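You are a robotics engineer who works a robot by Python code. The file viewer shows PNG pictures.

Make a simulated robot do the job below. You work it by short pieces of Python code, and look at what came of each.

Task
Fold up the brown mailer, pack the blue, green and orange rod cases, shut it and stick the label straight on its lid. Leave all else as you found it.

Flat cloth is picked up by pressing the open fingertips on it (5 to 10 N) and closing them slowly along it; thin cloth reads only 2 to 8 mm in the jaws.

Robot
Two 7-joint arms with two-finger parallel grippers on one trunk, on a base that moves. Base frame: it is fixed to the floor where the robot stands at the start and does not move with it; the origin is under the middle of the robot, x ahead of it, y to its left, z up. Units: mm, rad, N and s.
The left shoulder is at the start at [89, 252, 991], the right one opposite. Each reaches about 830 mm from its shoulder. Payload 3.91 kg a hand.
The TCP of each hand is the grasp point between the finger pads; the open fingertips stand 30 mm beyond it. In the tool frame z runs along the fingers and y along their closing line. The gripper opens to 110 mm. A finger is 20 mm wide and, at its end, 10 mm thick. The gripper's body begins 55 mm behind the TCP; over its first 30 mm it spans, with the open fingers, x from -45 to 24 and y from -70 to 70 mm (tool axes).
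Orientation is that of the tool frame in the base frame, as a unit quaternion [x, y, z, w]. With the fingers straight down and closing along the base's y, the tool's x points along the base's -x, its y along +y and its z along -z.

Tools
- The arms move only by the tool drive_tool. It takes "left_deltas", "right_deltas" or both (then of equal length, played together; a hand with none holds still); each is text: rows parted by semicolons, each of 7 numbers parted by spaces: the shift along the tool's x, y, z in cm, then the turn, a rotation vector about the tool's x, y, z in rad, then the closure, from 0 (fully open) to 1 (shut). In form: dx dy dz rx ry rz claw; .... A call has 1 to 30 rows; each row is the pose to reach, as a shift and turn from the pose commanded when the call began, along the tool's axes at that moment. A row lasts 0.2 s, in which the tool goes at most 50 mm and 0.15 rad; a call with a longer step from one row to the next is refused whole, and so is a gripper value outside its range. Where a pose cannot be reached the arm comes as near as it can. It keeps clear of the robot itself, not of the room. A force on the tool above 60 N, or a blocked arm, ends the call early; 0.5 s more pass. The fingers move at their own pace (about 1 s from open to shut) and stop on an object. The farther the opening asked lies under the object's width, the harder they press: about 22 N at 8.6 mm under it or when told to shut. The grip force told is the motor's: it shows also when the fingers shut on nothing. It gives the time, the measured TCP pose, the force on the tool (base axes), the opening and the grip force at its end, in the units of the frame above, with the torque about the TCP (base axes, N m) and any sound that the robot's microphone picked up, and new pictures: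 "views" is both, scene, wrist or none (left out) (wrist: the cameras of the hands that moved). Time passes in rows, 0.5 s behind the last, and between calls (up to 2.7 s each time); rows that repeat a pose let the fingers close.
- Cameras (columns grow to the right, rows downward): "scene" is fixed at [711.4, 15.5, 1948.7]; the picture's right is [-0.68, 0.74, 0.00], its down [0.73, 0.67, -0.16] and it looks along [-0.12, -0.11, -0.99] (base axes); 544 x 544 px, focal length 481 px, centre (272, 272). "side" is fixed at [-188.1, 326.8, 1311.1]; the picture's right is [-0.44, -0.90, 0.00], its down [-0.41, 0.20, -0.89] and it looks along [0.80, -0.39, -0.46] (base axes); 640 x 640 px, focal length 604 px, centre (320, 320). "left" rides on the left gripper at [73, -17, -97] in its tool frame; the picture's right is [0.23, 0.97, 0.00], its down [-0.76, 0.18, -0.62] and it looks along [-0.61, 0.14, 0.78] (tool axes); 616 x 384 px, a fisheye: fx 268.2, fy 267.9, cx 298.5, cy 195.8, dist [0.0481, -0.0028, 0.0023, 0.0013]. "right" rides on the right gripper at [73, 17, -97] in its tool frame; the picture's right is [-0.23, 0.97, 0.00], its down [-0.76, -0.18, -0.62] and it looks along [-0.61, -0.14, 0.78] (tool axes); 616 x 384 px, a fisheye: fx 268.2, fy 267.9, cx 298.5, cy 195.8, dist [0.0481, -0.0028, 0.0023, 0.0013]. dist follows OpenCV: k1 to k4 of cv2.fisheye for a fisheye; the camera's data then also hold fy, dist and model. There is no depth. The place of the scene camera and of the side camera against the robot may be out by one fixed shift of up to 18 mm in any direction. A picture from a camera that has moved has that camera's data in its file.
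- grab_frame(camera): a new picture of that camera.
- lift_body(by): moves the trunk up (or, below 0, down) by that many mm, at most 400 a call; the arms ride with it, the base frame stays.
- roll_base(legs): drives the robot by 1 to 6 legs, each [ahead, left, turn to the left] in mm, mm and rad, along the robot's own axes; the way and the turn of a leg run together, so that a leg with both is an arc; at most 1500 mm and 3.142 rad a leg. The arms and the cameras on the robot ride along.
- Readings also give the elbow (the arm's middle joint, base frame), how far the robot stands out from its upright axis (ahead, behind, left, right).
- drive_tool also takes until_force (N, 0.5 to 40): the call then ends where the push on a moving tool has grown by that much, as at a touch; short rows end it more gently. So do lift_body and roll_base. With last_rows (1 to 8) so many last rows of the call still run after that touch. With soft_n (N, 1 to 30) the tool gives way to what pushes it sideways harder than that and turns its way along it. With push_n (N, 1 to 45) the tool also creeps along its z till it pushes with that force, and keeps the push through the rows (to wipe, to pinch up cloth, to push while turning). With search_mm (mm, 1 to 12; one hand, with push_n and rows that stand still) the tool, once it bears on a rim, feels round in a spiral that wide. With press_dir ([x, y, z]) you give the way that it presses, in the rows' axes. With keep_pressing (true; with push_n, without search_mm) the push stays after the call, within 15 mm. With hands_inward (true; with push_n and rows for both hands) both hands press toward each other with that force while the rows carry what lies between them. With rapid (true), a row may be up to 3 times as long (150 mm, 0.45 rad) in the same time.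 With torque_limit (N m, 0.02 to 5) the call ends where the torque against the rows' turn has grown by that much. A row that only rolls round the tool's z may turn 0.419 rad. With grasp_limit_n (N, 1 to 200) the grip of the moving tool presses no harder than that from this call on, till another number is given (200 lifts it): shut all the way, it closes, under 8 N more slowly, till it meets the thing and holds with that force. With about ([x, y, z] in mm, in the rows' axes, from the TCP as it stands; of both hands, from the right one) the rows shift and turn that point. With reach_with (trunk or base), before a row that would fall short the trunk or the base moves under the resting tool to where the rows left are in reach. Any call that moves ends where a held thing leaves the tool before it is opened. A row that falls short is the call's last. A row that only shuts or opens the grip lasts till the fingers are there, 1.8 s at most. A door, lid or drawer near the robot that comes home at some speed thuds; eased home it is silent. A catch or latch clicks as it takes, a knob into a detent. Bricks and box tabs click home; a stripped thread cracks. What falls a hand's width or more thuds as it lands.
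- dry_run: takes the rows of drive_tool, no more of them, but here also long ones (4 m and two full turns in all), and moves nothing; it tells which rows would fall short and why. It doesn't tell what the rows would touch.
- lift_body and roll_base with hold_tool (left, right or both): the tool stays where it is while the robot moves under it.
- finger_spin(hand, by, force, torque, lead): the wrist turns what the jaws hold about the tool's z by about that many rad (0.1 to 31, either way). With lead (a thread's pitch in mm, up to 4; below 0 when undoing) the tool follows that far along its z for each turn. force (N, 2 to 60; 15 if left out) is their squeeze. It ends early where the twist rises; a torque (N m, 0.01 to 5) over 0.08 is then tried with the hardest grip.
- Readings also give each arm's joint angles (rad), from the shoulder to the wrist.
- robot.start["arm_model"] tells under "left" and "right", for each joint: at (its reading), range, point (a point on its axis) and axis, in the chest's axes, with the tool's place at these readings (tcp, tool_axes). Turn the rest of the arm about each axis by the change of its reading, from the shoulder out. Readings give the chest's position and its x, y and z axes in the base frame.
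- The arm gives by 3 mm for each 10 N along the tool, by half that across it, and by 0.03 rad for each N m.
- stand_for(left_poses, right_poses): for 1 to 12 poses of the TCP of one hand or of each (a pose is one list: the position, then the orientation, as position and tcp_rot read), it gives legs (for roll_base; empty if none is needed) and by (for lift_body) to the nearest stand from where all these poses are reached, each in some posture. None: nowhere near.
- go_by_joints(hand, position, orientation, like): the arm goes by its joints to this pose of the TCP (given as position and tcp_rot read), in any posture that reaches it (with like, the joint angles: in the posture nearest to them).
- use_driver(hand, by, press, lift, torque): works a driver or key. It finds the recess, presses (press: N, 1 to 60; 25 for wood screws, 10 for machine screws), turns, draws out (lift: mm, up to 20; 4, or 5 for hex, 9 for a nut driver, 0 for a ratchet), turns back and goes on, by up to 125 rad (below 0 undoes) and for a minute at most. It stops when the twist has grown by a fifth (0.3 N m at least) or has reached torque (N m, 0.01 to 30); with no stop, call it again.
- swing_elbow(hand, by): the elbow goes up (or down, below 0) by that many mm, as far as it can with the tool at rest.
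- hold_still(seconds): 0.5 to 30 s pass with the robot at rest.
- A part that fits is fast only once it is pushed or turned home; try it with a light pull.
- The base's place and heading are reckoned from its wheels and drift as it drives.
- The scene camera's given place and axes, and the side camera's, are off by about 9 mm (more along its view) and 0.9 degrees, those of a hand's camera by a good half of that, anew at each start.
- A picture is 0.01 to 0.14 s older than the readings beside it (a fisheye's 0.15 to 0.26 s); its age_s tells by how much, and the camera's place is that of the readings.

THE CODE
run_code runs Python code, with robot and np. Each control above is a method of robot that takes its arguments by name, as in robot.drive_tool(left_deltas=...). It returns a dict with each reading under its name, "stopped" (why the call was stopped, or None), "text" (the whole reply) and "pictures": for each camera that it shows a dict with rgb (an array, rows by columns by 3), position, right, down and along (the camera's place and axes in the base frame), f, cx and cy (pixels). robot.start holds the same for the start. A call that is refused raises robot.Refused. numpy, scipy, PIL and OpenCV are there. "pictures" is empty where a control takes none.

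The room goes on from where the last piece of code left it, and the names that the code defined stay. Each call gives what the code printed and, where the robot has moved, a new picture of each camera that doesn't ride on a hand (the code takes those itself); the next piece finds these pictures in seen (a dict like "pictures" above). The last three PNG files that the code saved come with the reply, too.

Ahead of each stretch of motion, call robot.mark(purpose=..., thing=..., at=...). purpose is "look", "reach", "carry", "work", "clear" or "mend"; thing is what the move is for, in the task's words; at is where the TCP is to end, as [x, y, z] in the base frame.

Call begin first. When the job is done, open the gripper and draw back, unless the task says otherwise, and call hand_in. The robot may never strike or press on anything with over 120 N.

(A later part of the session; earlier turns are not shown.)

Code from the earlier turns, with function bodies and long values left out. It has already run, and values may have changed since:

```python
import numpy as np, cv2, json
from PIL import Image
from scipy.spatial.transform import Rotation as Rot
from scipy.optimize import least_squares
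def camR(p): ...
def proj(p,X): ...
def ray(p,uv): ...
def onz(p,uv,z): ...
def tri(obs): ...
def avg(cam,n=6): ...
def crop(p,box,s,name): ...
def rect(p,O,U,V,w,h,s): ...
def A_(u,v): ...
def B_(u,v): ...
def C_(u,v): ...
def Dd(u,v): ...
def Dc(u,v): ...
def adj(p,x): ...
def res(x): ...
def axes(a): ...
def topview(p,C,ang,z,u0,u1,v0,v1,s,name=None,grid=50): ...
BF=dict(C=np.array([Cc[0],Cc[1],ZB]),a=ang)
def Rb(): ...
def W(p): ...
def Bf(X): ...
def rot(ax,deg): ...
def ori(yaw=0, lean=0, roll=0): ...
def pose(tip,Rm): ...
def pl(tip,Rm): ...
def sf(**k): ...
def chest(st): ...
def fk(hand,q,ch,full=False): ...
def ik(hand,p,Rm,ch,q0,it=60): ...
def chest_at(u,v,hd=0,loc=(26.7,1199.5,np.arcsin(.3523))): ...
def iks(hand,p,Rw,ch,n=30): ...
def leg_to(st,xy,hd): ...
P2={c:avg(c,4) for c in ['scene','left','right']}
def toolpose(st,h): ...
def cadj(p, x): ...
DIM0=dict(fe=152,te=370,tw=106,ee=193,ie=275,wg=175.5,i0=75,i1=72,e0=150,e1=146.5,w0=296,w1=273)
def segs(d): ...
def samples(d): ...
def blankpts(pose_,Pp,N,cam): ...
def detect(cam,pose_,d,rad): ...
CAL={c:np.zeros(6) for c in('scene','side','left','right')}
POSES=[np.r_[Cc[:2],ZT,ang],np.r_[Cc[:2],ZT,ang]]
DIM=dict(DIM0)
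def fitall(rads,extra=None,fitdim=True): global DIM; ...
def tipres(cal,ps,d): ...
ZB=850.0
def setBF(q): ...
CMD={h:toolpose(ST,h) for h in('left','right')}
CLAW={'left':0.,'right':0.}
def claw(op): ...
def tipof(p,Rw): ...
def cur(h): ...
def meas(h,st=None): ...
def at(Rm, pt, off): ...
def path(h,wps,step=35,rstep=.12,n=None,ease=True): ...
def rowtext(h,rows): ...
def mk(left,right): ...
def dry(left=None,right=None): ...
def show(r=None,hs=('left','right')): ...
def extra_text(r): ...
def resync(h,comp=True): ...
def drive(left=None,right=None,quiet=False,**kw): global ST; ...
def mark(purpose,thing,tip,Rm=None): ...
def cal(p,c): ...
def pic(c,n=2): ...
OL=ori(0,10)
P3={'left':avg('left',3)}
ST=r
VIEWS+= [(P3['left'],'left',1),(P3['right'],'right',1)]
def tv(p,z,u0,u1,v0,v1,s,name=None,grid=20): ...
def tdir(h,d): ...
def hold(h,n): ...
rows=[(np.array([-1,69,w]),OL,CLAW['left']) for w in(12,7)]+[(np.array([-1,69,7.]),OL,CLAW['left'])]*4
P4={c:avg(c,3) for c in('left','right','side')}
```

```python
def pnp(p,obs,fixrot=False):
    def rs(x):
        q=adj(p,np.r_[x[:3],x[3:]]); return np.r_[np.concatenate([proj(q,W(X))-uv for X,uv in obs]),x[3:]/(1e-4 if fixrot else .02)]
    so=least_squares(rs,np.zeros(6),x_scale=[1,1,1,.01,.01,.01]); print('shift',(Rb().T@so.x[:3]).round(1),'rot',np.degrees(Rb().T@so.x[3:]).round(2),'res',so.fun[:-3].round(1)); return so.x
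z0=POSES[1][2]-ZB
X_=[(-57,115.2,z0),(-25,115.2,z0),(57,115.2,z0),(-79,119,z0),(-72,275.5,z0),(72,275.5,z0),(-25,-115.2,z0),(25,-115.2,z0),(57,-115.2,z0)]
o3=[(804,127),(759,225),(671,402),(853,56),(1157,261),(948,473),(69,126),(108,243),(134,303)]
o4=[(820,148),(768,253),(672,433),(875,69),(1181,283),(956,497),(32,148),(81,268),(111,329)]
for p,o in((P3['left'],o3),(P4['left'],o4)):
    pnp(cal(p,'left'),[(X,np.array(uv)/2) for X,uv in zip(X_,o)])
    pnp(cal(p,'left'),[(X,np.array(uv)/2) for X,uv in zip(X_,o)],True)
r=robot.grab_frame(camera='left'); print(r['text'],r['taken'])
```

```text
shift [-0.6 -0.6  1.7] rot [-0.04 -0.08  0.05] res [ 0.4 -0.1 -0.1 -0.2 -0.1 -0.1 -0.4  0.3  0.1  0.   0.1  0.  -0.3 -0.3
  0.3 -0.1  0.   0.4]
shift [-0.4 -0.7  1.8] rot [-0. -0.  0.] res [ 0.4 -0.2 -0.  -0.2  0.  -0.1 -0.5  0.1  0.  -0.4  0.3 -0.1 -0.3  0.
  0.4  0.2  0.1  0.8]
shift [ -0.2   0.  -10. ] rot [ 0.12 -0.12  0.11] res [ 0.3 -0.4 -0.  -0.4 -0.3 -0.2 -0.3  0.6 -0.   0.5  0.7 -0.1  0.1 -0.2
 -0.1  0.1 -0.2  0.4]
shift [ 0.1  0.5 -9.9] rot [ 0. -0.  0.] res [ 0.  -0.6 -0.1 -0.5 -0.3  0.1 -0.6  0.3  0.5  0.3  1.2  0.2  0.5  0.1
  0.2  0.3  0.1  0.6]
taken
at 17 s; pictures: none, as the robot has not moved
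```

```python
def fixedcam(p,c):
    # fixed camera, carried from the start's frame into the present odometry frame
    q=cadj(p,CAL[c]); Rz=Rot.from_euler('z',ODO[2]).as_matrix(); o=dict(q)
    o['position']=Rz@q['position']+np.r_[ODO[:2],0]
    for k in('right','down','along'): o[k]=Rz@q[k]
    return o
da=POSES[1][3]-POSES[0][3]; ODO=np.r_[(POSES[1][:3]-Rot.from_euler('z',da).as_matrix()@POSES[0][:3])[:2],da]
sd_=fixedcam(P4['side'],'side'); tp,Rt=toolpose(ST,'left')
for x,y in((10,45),(-10,45),(10,-35),(-10,-35)): print(x,y,(proj(sd_,tp+Rt@[x,y,30])-[300,150])*7)
def campose(p,c,rads=(8,4,3)):
    x=np.zeros(6); Pp,N=samples(DIM); q0=cal(p,c); ps=np.r_[BF['C'][:2],POSES[1][2],BF['a']]
    for rad in rads:
        dt=detect(adj(q0,x),ps,DIM,rad)
        X,_,_=blankpts(ps,Pp[dt[0]],N[dt[0]],q0)
        so=least_squares(lambda x:np.r_[((proj(adj(q0,x),X)-dt[1])*dt[2]).sum(1)/.4,x[3:]/.005],x,loss='soft_l1',x_scale=[1,1,1,.01,.01,.01]); x=so.x
    print(c,len(X),'shift',(Rb().T@x[:3]).round(1),'rot',np.degrees(Rb().T@x[3:]).round(2)); return x
for p,c in((P2['left'],'left'),(P2['right'],'right'),(P3['left'],'left'),(P3['right'],'right'),(P4['right'],'right')): campose(p,c)
r=robot.hold_still(seconds=0.5); ST=r; show(); print(r['chest position'],r['chest axes'])
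p=avg('left',1); print(p['position'], np.abs(p['rgb'].astype(int)-P4['left']['rgb']).mean())
```

```text
10 45 [430.84104651 799.18218181]
-10 45 [373.68459245 768.4508222 ]
10 -35 [606.00312621 717.17016087]
-10 -35 [549.94898503 688.47959989]
left 66 shift [-1.4  1.6 -3.5] rot [-0.06 -0.32 -0.03]
right 50 shift [-2.1 -0.7  0.8] rot [-0.04 -0.15 -0.  ]
left 22 shift [-0.5  0.2  1.9] rot [-0.34  0.02 -0.01]
right 70 shift [ 1.1 -2.2 -0.9] rot [0.44 0.13 0.06]
right 71 shift [ 0.6 -3.6 -0.8] rot [0.18 0.36 0.18]
L tip [-2.3 71.2 15. ] cmd [-1.3 70.3  8.4] dR [ 0.1 -0.1  0. ] F [-4.7  4.4 23.3] T [0.15 0.23 0.03] op 70.2 g 0.1 q [ 1.77  0.5  -1.79  2.07  1.14 -1.4   1.65]
R tip [-106.  -171.2  149.8] cmd [-105.1 -171.   150. ] dR [0.  0.1 0.3] F [ 0.3 -0.1  0.2] T [0.02 0.04 0.01] op 109.9 g 0.1 q [ 1.98  0.78 -1.54  2.48  1.61 -1.59  0.11]
[400.8, -463.0, 1202.1] [[0.8706, 0.355, -0.3406], [-0.3777, 0.9259, -0.0003], [0.3153, 0.1289, 0.9402]]
[ 638.4 -293.6  978.4] 0.9315236629689755
at 18 s; pictures: scene, side
```

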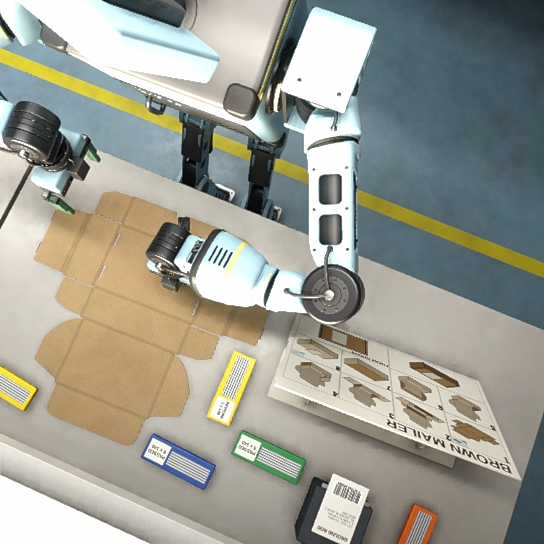

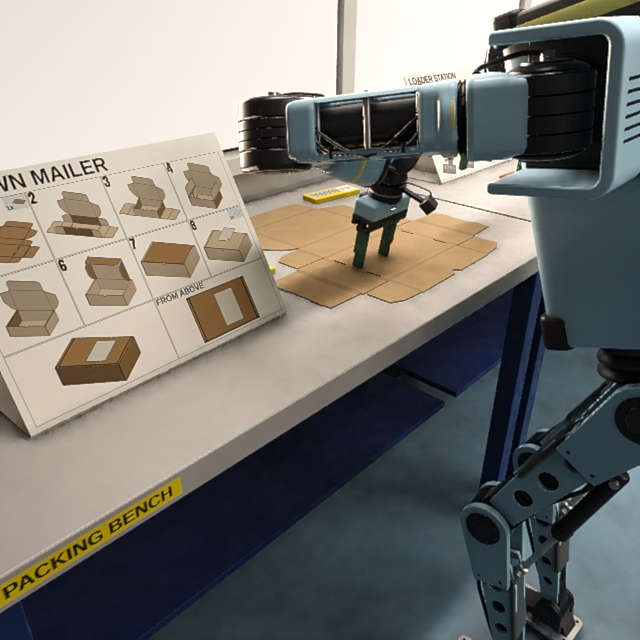

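```python
for h in('left','right'):
    p,Rm,pp,_=fk(h,ST[h+'_joint angles'],chest(ST),True); print(h,(Rb().T@(p-ST[h+'_position'])).round(1),(pp[3]-ST[h+'_elbow']).round(1))
sd_=fixedcam(avg('side',2),'side'); sc_=fixedcam(avg('scene',2),'scene')
def dots(p,Xs,box,s,name=None,col=(255,0,0)):
    im=np.array(Image.fromarray(p['rgb']).crop(box).resize(((box[2]-box[0])*s,(box[3]-box[1])*s),Image.BICUBIC))
    for X in Xs: cv2.circle(im,tuple(int(t) for t in (proj(p,X)-box[:2])*s),3,col,-1)
    if name: Image.fromarray(im).save(name)
    return im
Xs=[]
for h in('left','right'):
    tp,Rt=toolpose(ST,h); o=ST[h+'_opening']/2
    Xs+=[tp+Rt@[x,g*y,30] for x in(-10,10) for y in(o,o+10) for g in(1,-1)]+[np.array(ST[h+'_elbow'])]
dots(sd_,Xs,(220,60,520,310),5,'a.png'); dots(sc_,Xs,(0,90,380,340),4,'b.png'); dots(cal(P4['right'],'right'),Xs,(200,180,360,290),8,'c.png');
```

```text
left [-0.2 -1.5 -2.6] [-1.7  0.2 -3.7]
right [-1.3  0.7 -0.5] [-2.7 -0.8  0.2]
at 18 s; pictures: a.png, b.png, c.png
```

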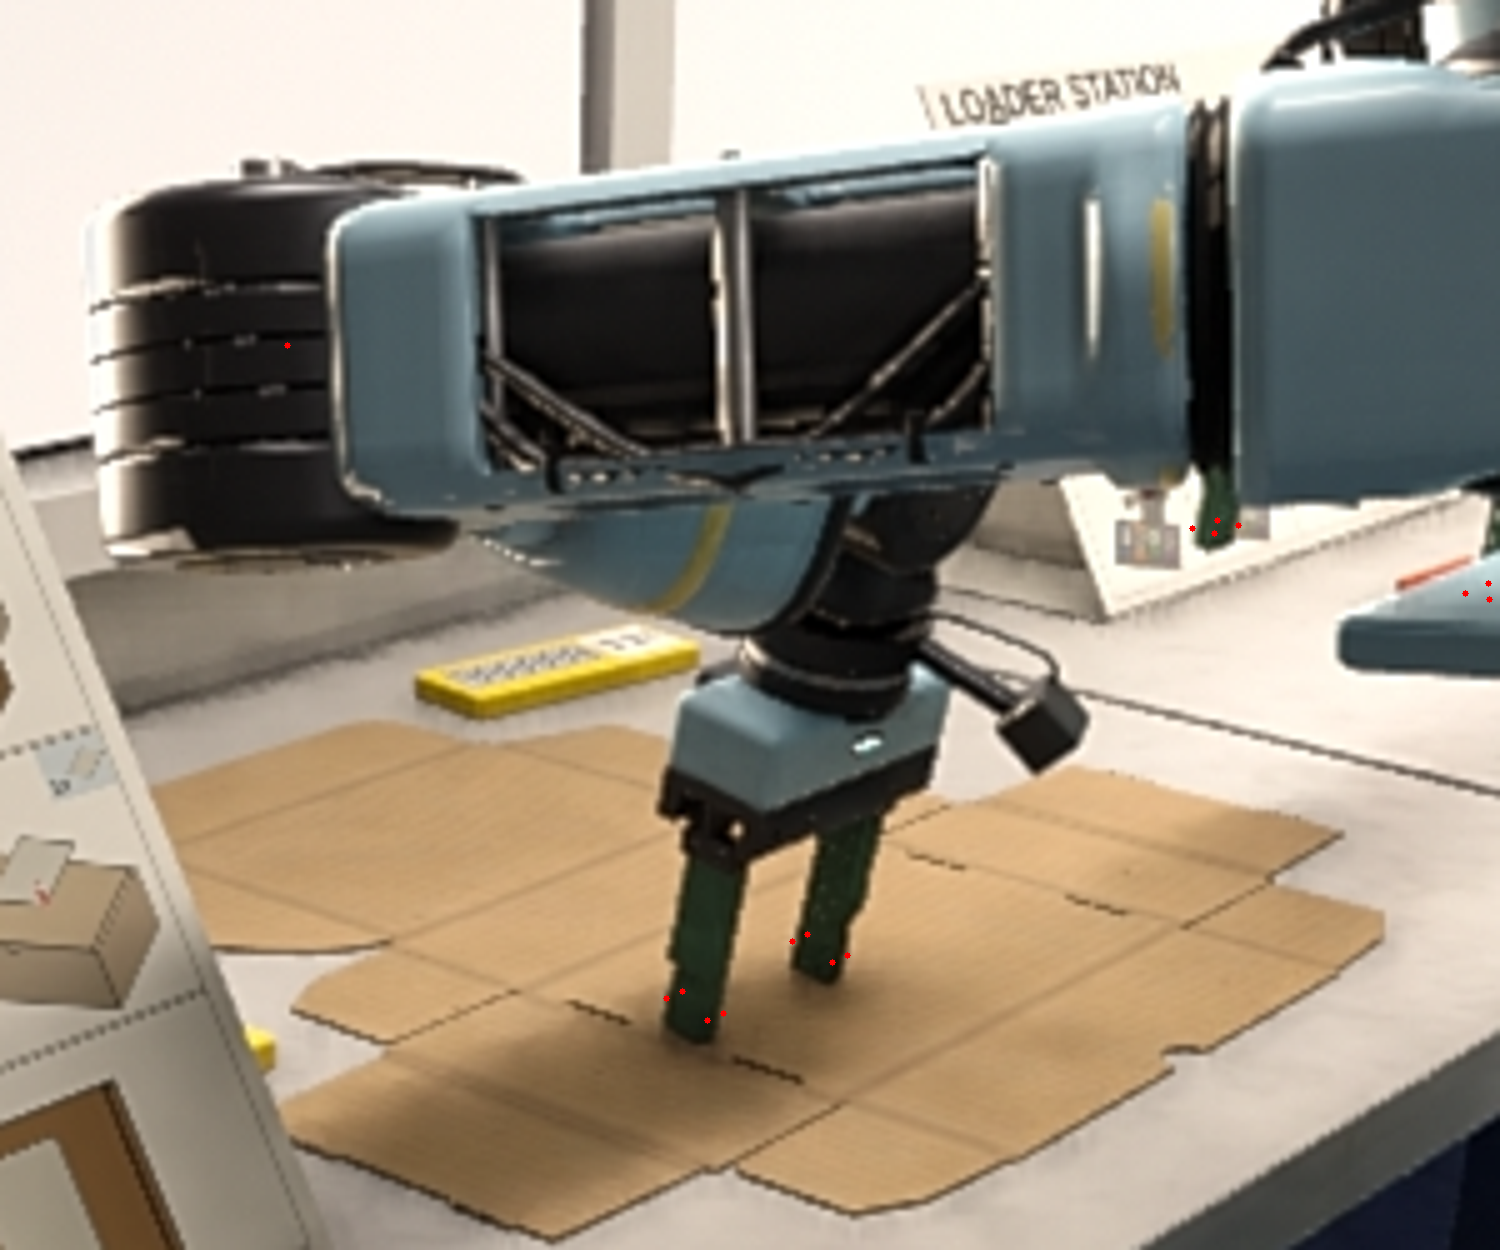

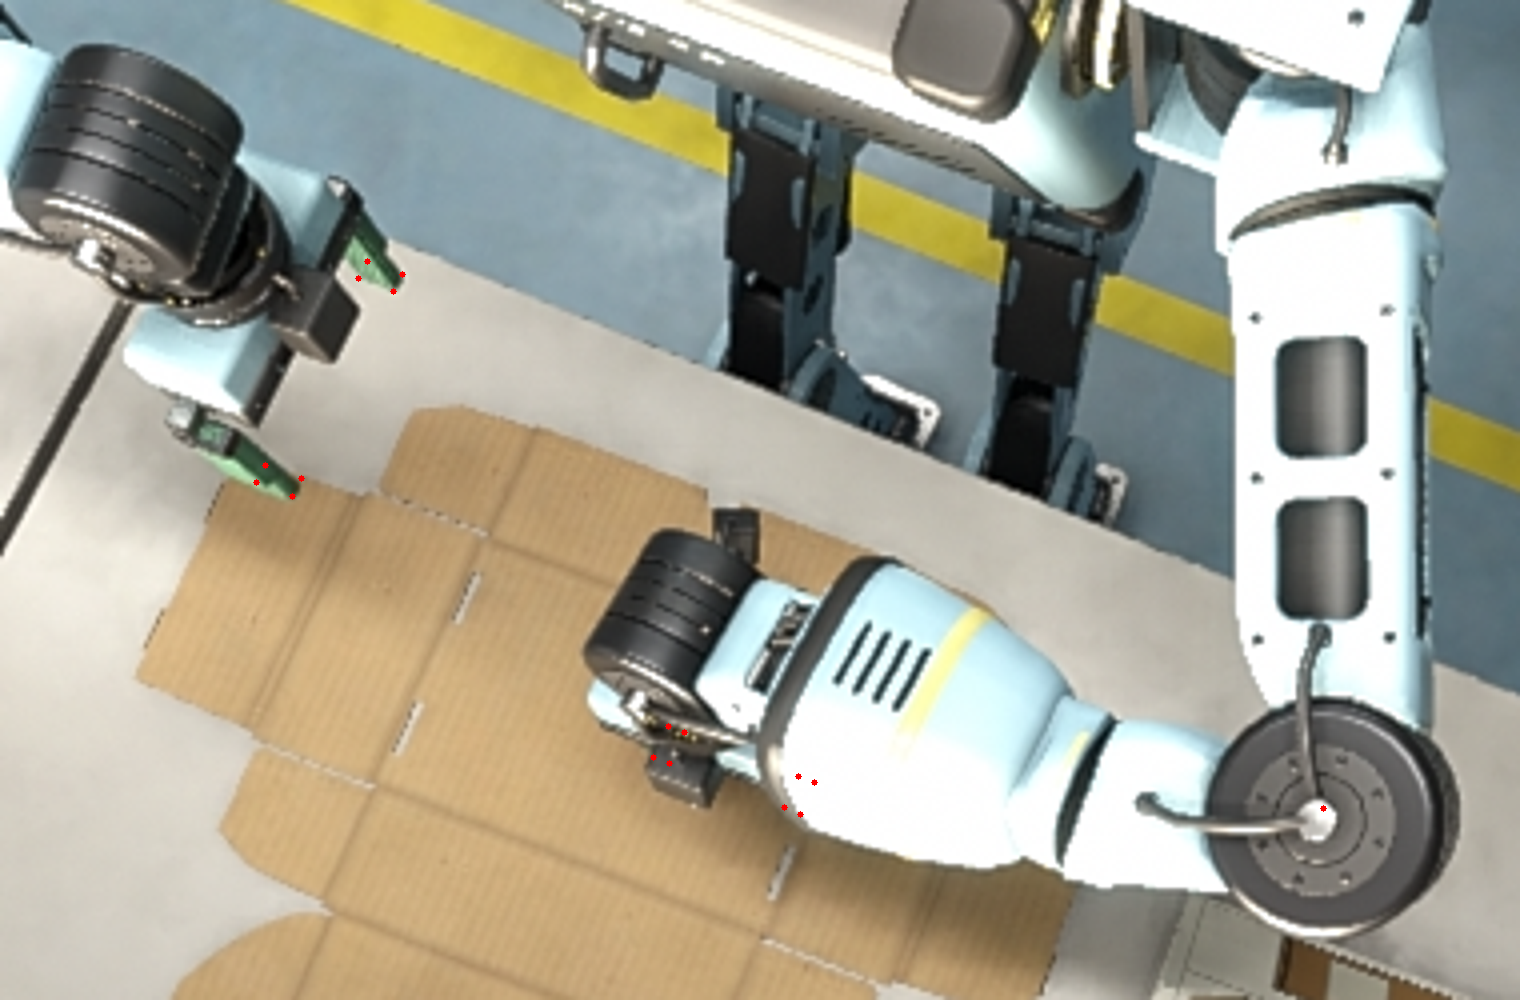

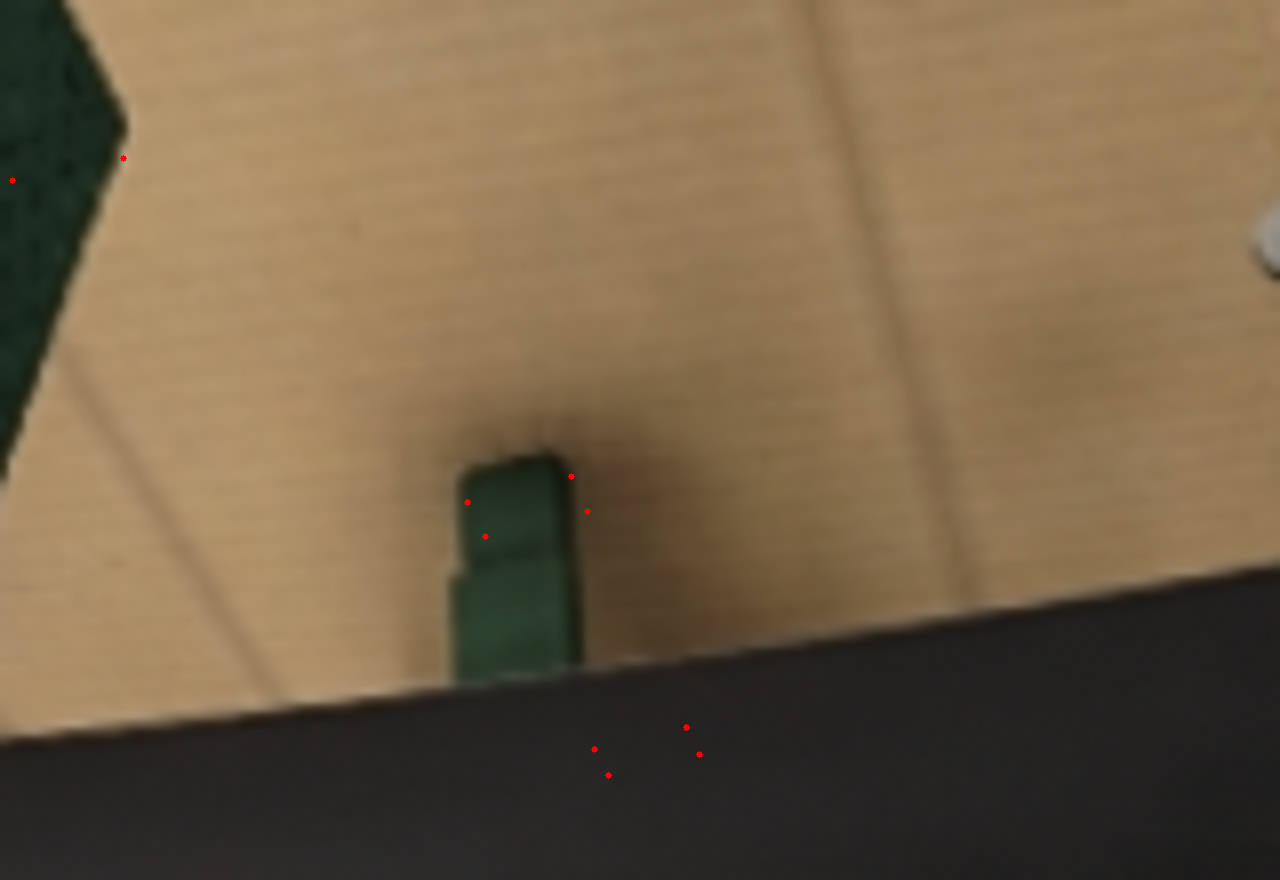

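```python
VIEWS=VIEWS[:7]+[(P4['right'],'right',1),(P4['left'],'left',1)]
OBS4=[(X,np.array(uv)/2) for X,uv in zip(X_,o4)]
def fit2(rads,zc=None,sv=1.5,sr=.002):
    global DIM,SCL
    cn=list(CAL); dk=list(DIM0); nv=len(VIEWS); VE=np.zeros((nv,6))
    for rad in rads:
        det=[detect(adj(cadj(p,CAL[c]),VE[i]),POSES[k],DIM,rad) for i,(p,c,k) in enumerate(VIEWS)]
        def unpack(x):
            return {c:x[6*i:6*i+6] for i,c in enumerate(cn)},[x[24+4*i:28+4*i] for i in range(2)],dict(zip(dk,x[32:44])),x[44:].reshape(nv,6)
        def rs(x,rep=False):
            cl,ps,d,ve=unpack(x); r=[]; Pp,N=samples(d); s=d['ie']/275.5
            for c in cn:
                s_=(8,.011) if c in('scene','side') else (3,.006)
                r+=[cl[c][:3]/s_[0],cl[c][3:]/s_[1]]
            r+=[np.array([(d[k]-DIM0[k]*s)/2 for k in dk]),[(ps[1][2]-ps[0][2])/1.],tipres(cl,0,0),(ve[:,:3]/sv).ravel(),(ve[:,3:]/sr).ravel()]
            if zc: r.append([(ps[1][2]-zc)/1.])
            for i,((p,c,k),dt) in enumerate(zip(VIEWS,det)):
                cam=adj(cadj(p,cl[c]),ve[i])
                if i==8:
                    Rz=Rot.from_euler('z',ps[1][3]).as_matrix()
                    r.append(np.concatenate([proj(cam,ps[1][:3]+Rz@[X[0]*s,X[1]*s,0])-uv for X,uv in OBS4])/.5); continue
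                X,_,_=blankpts(ps[k],Pp[dt[0]],N[dt[0]],cam)
                e=((proj(cam,X)-dt[1])*dt[2]).sum(1); e=e/.5; r.append(np.sign(e)*np.sqrt(2*(np.sqrt(1+e*e)-1)))
                if rep: print(c,k,len(e),'med %.2f'%np.median(abs(e*.5)),(Rb().T@ve[i,:3]).round(1),np.degrees(ve[i,3:]).round(2))
            return np.concatenate(r)
        x0=np.concatenate([CAL[c] for c in cn]+POSES+[[DIM[k] for k in dk],VE.ravel()])
        so=least_squares(rs,x0,x_scale='jac',max_nfev=15)
        cl,ps,DIM,VE=unpack(so.x); CAL.update(cl); POSES[:]=ps
    rs(so.x,True); print('cost',so.cost,'left4',(Rb().T@VE[8,:3]).round(1))
    for c in cn: print(c,CAL[c][:3].round(1),CAL[c][3:].round(4))
    for q in POSES: print('pose',q[:3].round(1),np.degrees(q[3]).round(2))
    print({k:round(float(v),1) for k,v in DIM.items()})
fit2([5,4]); fit2([4],zc=863.3)
```

```text
scene 0 116 med 0.06 [-0.2 -0.1 -0.4] [-0.01  0.02  0.02]
side 0 98 med 0.05 [-0.3  0.2 -0.3] [-0.    0.02 -0.01]
left 0 35 med 0.09 [ 0.5 -0.3  0.9] [-0.09 -0.09  0.02]
left 0 63 med 0.06 [-0.3  0.2 -0.1] [-0.04  0.06 -0.06]
right 0 38 med 0.05 [ 0.3 -0.1  0.3] [ 0.   -0.03  0.01]
left 1 66 med 0.08 [-1.1  0.5  1. ] [ 0.01  0.   -0.04]
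right 1 50 med 0.06 [-0.4  0.4  0.2] [-0.02 -0.01 -0.07]
right 1 70 med 0.06 [ 1.2 -0.1  0.6] [-0.02 -0.01  0.04]
cost 37.35420489384768 left4 [ 0.3 -0.8 -2.2]
scene [-0.8 -4.3 12.6] [ 0.0093  0.0012 -0.0106]
side [ 1.7 11.3 -5. ] [-0.0105  0.0064 -0.0038]
left [4.7 4.3 4.5] [-0.0052 -0.007   0.0035]
right [-0.3 -4.8 -0.9] [ 0.0038 -0.0019  0.0046]
pose [ 750.1 -307.4  858.2] 22.16
pose [ 747.3 -304.8  858.4] 22.84
{'fe': 149.8, 'te': 367.5, 'tw': 105.3, 'ee': 190.4, 'ie': 272.6, 'wg': 173.9, 'i0': 73.6, 'i1': 71.1, 'e0': 147.3, 'e1': 144.9, 'w0': 293.3, 'w1': 270.2}
scene 0 116 med 0.06 [-0.3 -0.1 -0.5] [-0.01  0.02  0.02]
side 0 98 med 0.05 [-0.2  0.1 -0.3] [-0.    0.02 -0.01]
left 0 32 med 0.07 [ 0.2 -0.5  1.6] [-0.1  -0.1   0.01]
left 0 63 med 0.05 [-0.5  0.2 -0.2] [-0.05  0.07 -0.06]
right 0 38 med 0.07 [0.8 0.3 0.3] [ 0.03 -0.04  0.03]
left 1 66 med 0.08 [-1.5  0.2  1.5] [-0.    0.   -0.04]
right 1 50 med 0.07 [-0.2  1.1  0.2] [ 0.   -0.01 -0.06]
right 1 70 med 0.08 [1.2 0.5 1.9] [ 0.   -0.03  0.03]
cost 42.4052702200187 left4 [ 0.4 -1.8 -0.2]
scene [ 0.4 -5.3 15.8] [ 0.0095  0.0011 -0.0103]
side [ 2.1  9.4 -2.5] [-0.0105  0.0067 -0.0038]
left [4.7 4.4 4.1] [-0.0049 -0.0075  0.0034]
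right [-0.3 -4.8 -1. ] [ 0.0037 -0.0014  0.0047]
pose [ 747.7 -306.2  861. ] 22.14
pose [ 747.1 -305.7  861.4] 22.84
{'fe': 149.0, 'te': 365.5, 'tw': 104.7, 'ee': 189.5, 'ie': 271.1, 'wg': 173.0, 'i0': 73.2, 'i1': 70.7, 'e0': 146.5, 'e1': 144.1, 'w0': 291.5, 'w1': 268.5}
at 18 s; pictures: none, as the robot has not moved
```

```python
ZB=861.0; setBF(POSES[1]); OR=ori(90,2.0)
B=np.array([0,55,0.])   # pad tip edge of the +y finger, from the tip centre
mark('reach','front wall of the brown mailer',at(OR,[-154,-65,0],B),OR)
pr=path('right',[(at(OR,[-157,-85,50],B),OR),(at(OR,[-155,-65,9],B),OR)],step=35)
drive(right=pr,quiet=True)
drive(right=[(at(OR,[-155,-65,w],B),OR,0) for w in(6,4,2,0,-2,-4,-6)],until_force=2.5)
t,Rm=meas('right'); print('B pad',(t+Rm@B).round(2),'A pad',(t-Rm@B).round(2))
```

```text
>> right joints allow a turn about the tool's z of: [2.967, -3.316]
STOPPED: stopped in row 6 (right hand): the force on the tool changed by as much as was asked; the commanded pose now lies on the row's line, as far along as the tool got
  >> right joints allow a turn about the tool's z of: [2.967, -3.316] | stopped in row 6 (right hand): the force on the tool changed by as much as was asked; the commanded pose now lies on the row's line, as far along as the tool got
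L tip [-1.4 72.6  4. ] cmd [-0.4 71.9 -2.6] dR [ 0.1 -0.1  0. ] F [-3.6  4.3 23.7] T [0.16 0.23 0.01] op 70.1 g 0.0 q [ 1.78  0.5  -1.78  2.08  1.14 -1.4   1.66]
R tip [-99.  -65.9   1.8] cmd [-99.  -65.9   1.8] dR [0. 0. 0.] F [-0.1  0.6  0.1] T [ 0.    0.01 -0.03] op 109.9 g 0.0 q [ 1.75  0.38 -1.8   2.21  1.23 -1.45  0.29]
B pad [-154.01  -65.92   -0.16] A pad [-44.08 -65.91   3.8 ]
at 22 s; pictures: scene, side
```

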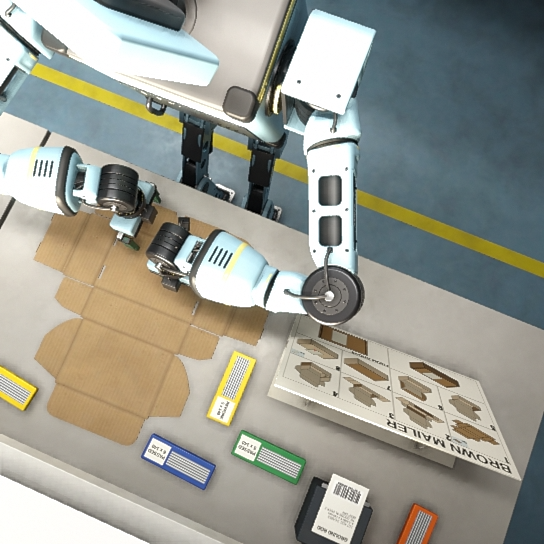

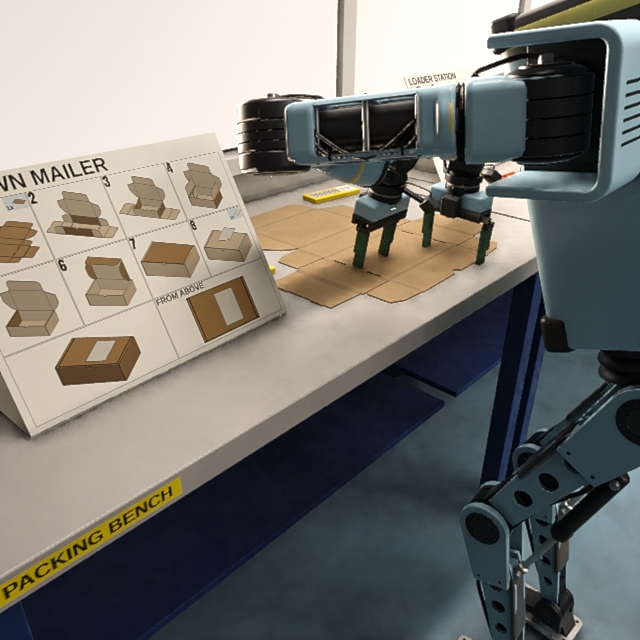

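```python
P5={'right':avg('right',3)}
crop(P5['right'],(0,0,616,384),2,'a.png'); crop(P5['right'],(340,90,480,200),9,'b.png')
campose(P5['right'],'right')
```

```text
right 25 shift [ 1.5 -0.1  1.8] rot [-0.08 -0.1  -0.02]
at 22 s; pictures: a.png, b.png
```

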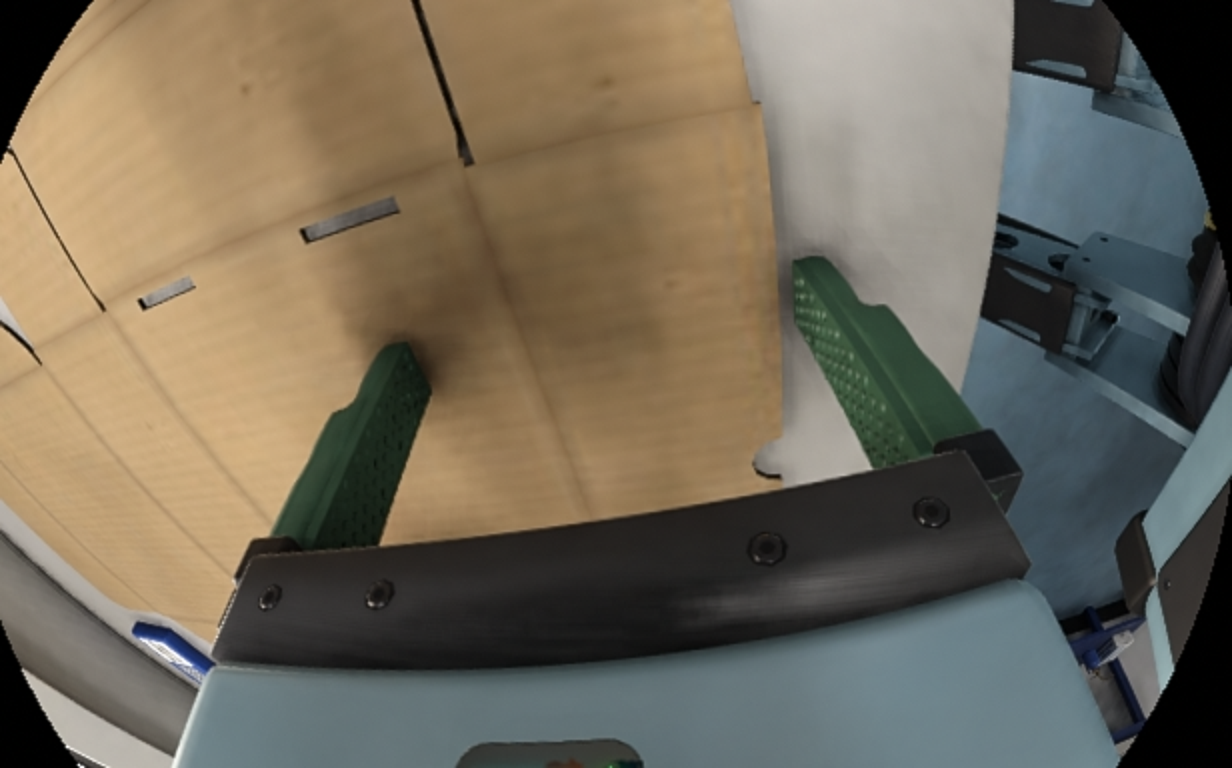

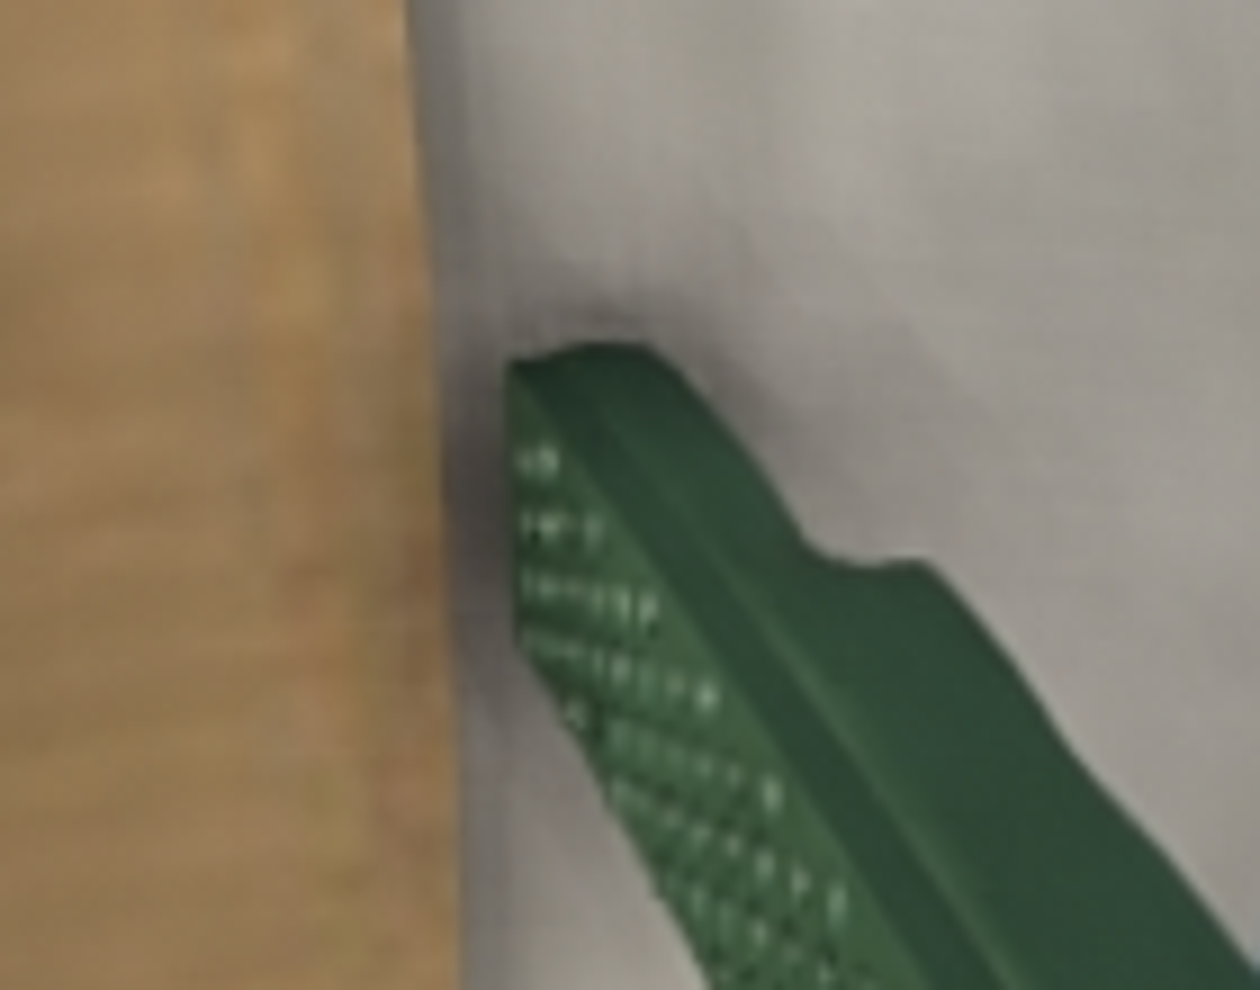

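```python
mark('work','front wall of the brown mailer',at(OR,[-100,-65,70],B),OR)
drive(right=[(at(OR,[u,-65.9,0.0],B),OR,0) for u in(-152,-150.5,-149,-147.5,-146,-144.5)],until_force=3)
t,Rm=meas('right'); ET=t+Rm@B; print('touch',ET.round(2))
```

```text
STOPPED: stopped in row 1 (right hand): the force on the tool changed by as much as was asked; the commanded pose now lies on the row's line, as far along as the tool got
  >> right joints allow a turn about the tool's z of: [2.967, -3.316] | stopped in row 1 (right hand): the force on the tool changed by as much as was asked; the commanded pose now lies on the row's line, as far along as the tool got
L tip [-1.4 72.6  4. ] cmd [-0.4 71.9 -2.6] dR [ 0.1 -0.1  0. ] F [-3.7  5.6 24.1] T [0.16 0.23 0.01] op 70.1 g 0.2 q [ 1.78  0.5  -1.78  2.08  1.14 -1.4   1.66]
R tip [-98.9 -65.9   2.1] cmd [-98.9 -65.9   2.1] dR [0. 0. 0.] F [-0.4 -0.8 -0.8] T [-0.02 -0.02 -0.03] op 109.9 g 0.0 q [ 1.75  0.38 -1.8   2.21  1.23 -1.45  0.29]
touch [-1.539e+02 -6.593e+01  2.000e-02]
at 23 s; pictures: scene, side
```

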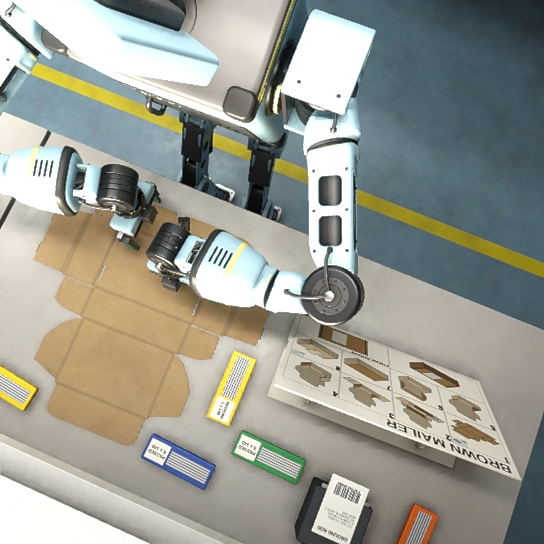

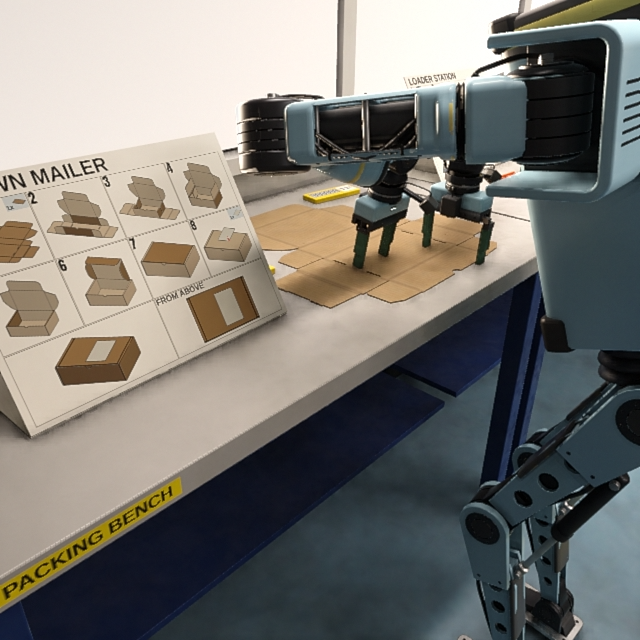

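```python
def mf(h='right'):
    k=h+'_mean force'
    if k in ST: print('mean F',(Rb().T@ST[k]).round(2))
drive(right=[(at(OR,[u,-65.9,0.3],B),OR,0) for u in(-152.5,-150.5,-148.8,-148.8,-148.8)]); mf()
t,Rm=meas('right'); print((t+Rm@B).round(2))
crop(avg('right',2),(340,90,480,200),7,'b.png')
```

```text
>> right joints allow a turn about the tool's z of: [2.967, -3.316]
L tip [-1.4 72.6  4. ] cmd [-0.4 71.9 -2.6] dR [ 0.1 -0.1  0. ] F [-3.2  4.8 23.5] T [0.14 0.21 0.03] op 70.1 g 0.1 q [ 1.78  0.5  -1.78  2.08  1.14 -1.4   1.66]
R tip [-95.5 -66.2   2.1] cmd [-93.8 -65.9   2.2] dR [0.4 0.1 0.1] F [-2.9  0.5 -0.3] T [0.03 0.06 0.01] op 109.9 g 0.1 q [ 1.75  0.39 -1.79  2.2   1.24 -1.44  0.27]
mean F [-1.86 -0.06 -0.34]
[-150.43  -66.33    0.29]
at 24 s; pictures: scene, side, b.png
```

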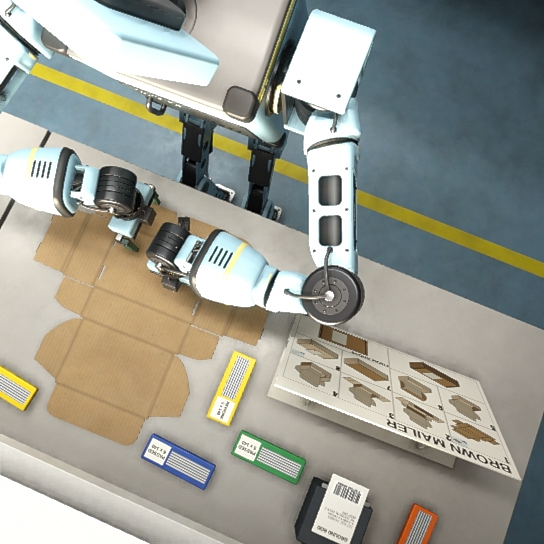

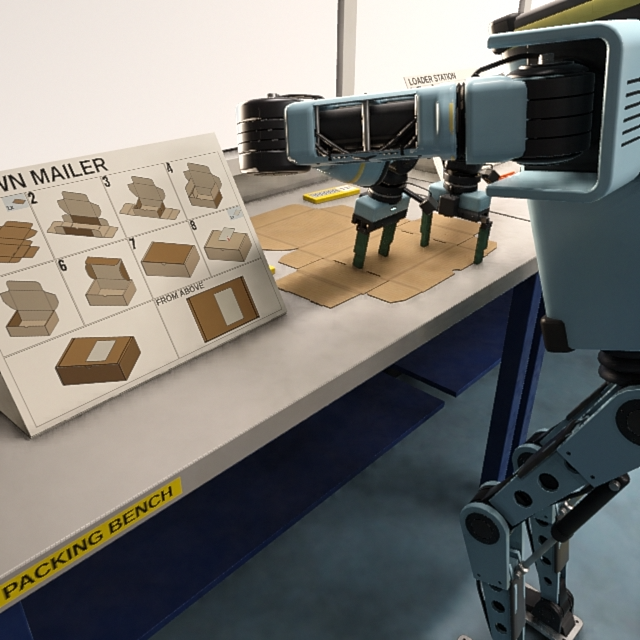

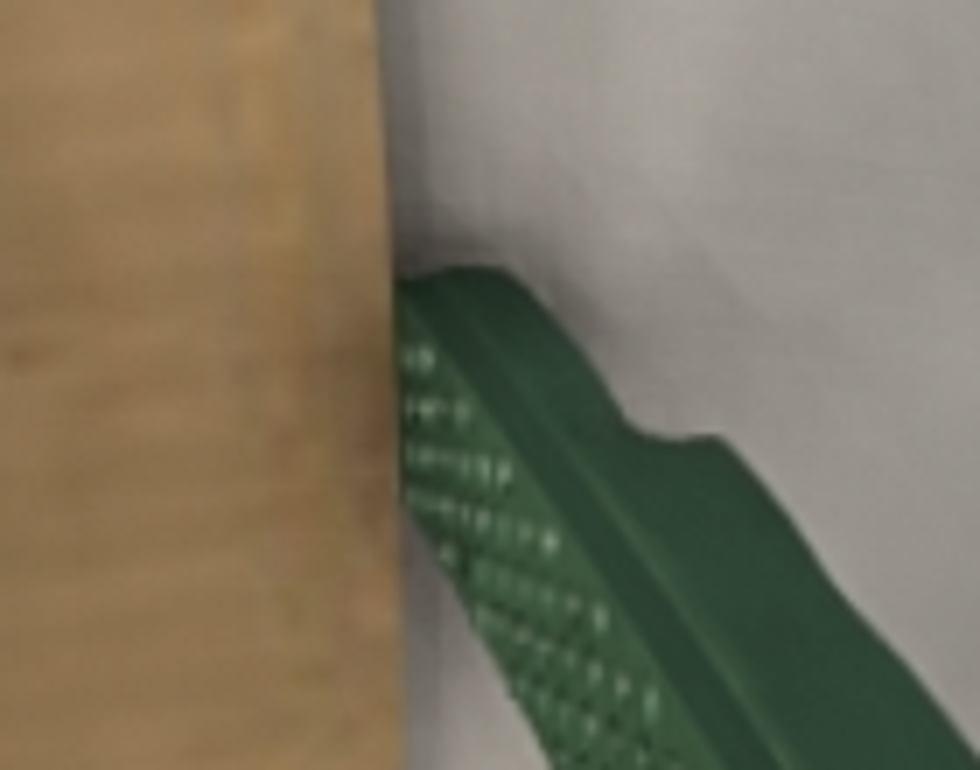

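```python
def arcF(phi,R): return np.array([-77.6-R*np.cos(np.radians(phi)),-65.9,0.8+R*np.sin(np.radians(phi))])
drive(right=[(at(OR,arcF(f,70.5),B),OR,0) for f in(-0.3,2,6,11,16,21,26,30,30,30)]); mf()
t,Rm=meas('right'); print((t+Rm@B).round(2))
crop(avg('right',2),(0,0,616,384),2,'b.png')
```

```text
>> right joints allow a turn about the tool's z of: [2.967, -3.316]
L tip [-1.1 72.4  4. ] cmd [-0.4 71.9 -2.6] dR [ 0.1 -0.2  0.1] F [-2.9  2.9 26. ] T [0.15 0.18 0.06] op 70.2 g 0.1 q [ 1.78  0.5  -1.78  2.08  1.14 -1.4   1.66]
R tip [-85.2 -66.8  36.8] cmd [-83.7 -65.9  38. ] dR [ 0.5 -0.  -0.1] F [ 0.7 -0.4  1.4] T [ 0.02 -0.02  0.02] op 109.9 g 0.1 q [ 1.81  0.4  -1.72  2.21  1.33 -1.48  0.24]
mean F [0.02 0.37 0.08]
[-140.21  -66.65   34.9 ]
at 26 s; pictures: scene, side, b.png
```

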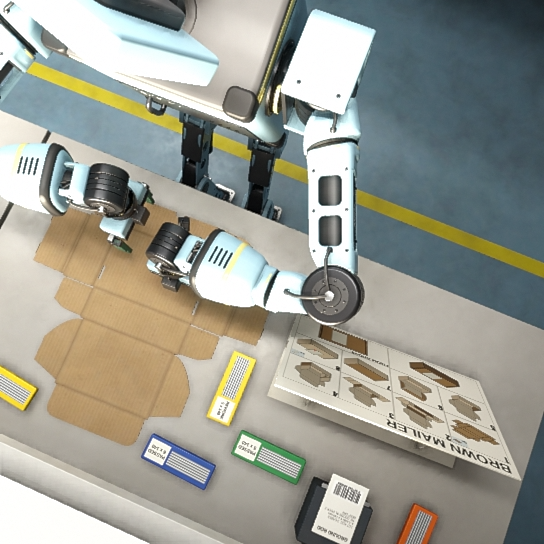

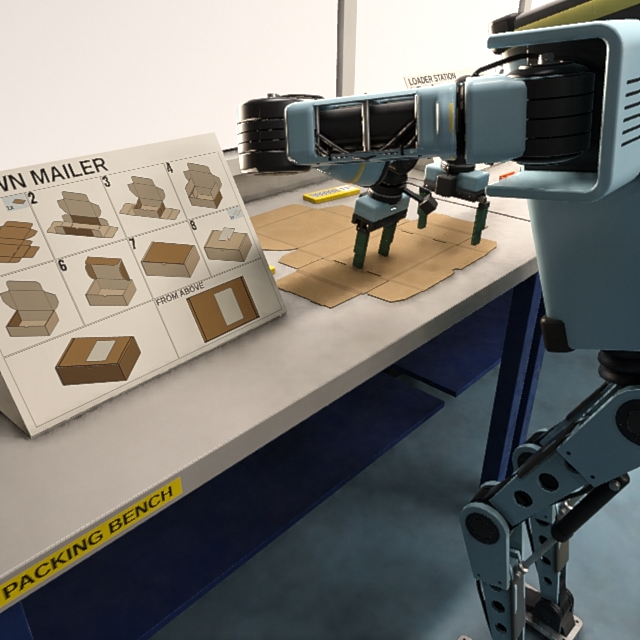

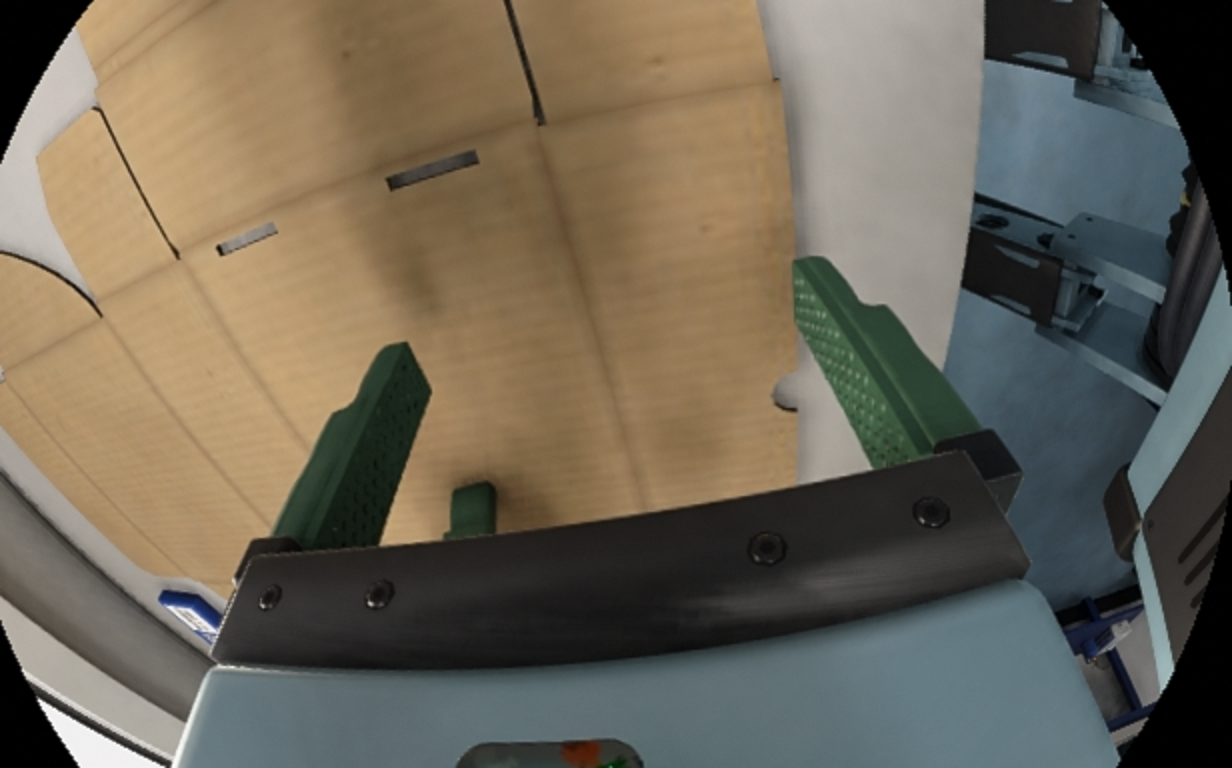

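```python
P6=avg('right',3); x=campose(P6,'right')
pc=adj(cal(P6,'right'),x); p5=adj(cal(P5['right'],'right'),campose(P5['right'],'right')); p4=adj(cal(P4['right'],'right'),campose(P4['right'],'right'))
ims=[tv(p,1.4,-165,-65,-200,20,5,None,10) for p in(p4,p5,pc)]
Image.fromarray(np.vstack(ims)).save('a.png')
```

```text
right 35 shift [0.5 1.1 1.5] rot [-0.06 -0.09 -0.09]
right 25 shift [ 1.5 -0.1  1.8] rot [-0.08 -0.1  -0.02]
right 71 shift [1.4 0.5 2.2] rot [-0.02  0.    0.03]
at 26 s; pictures: a.png
```

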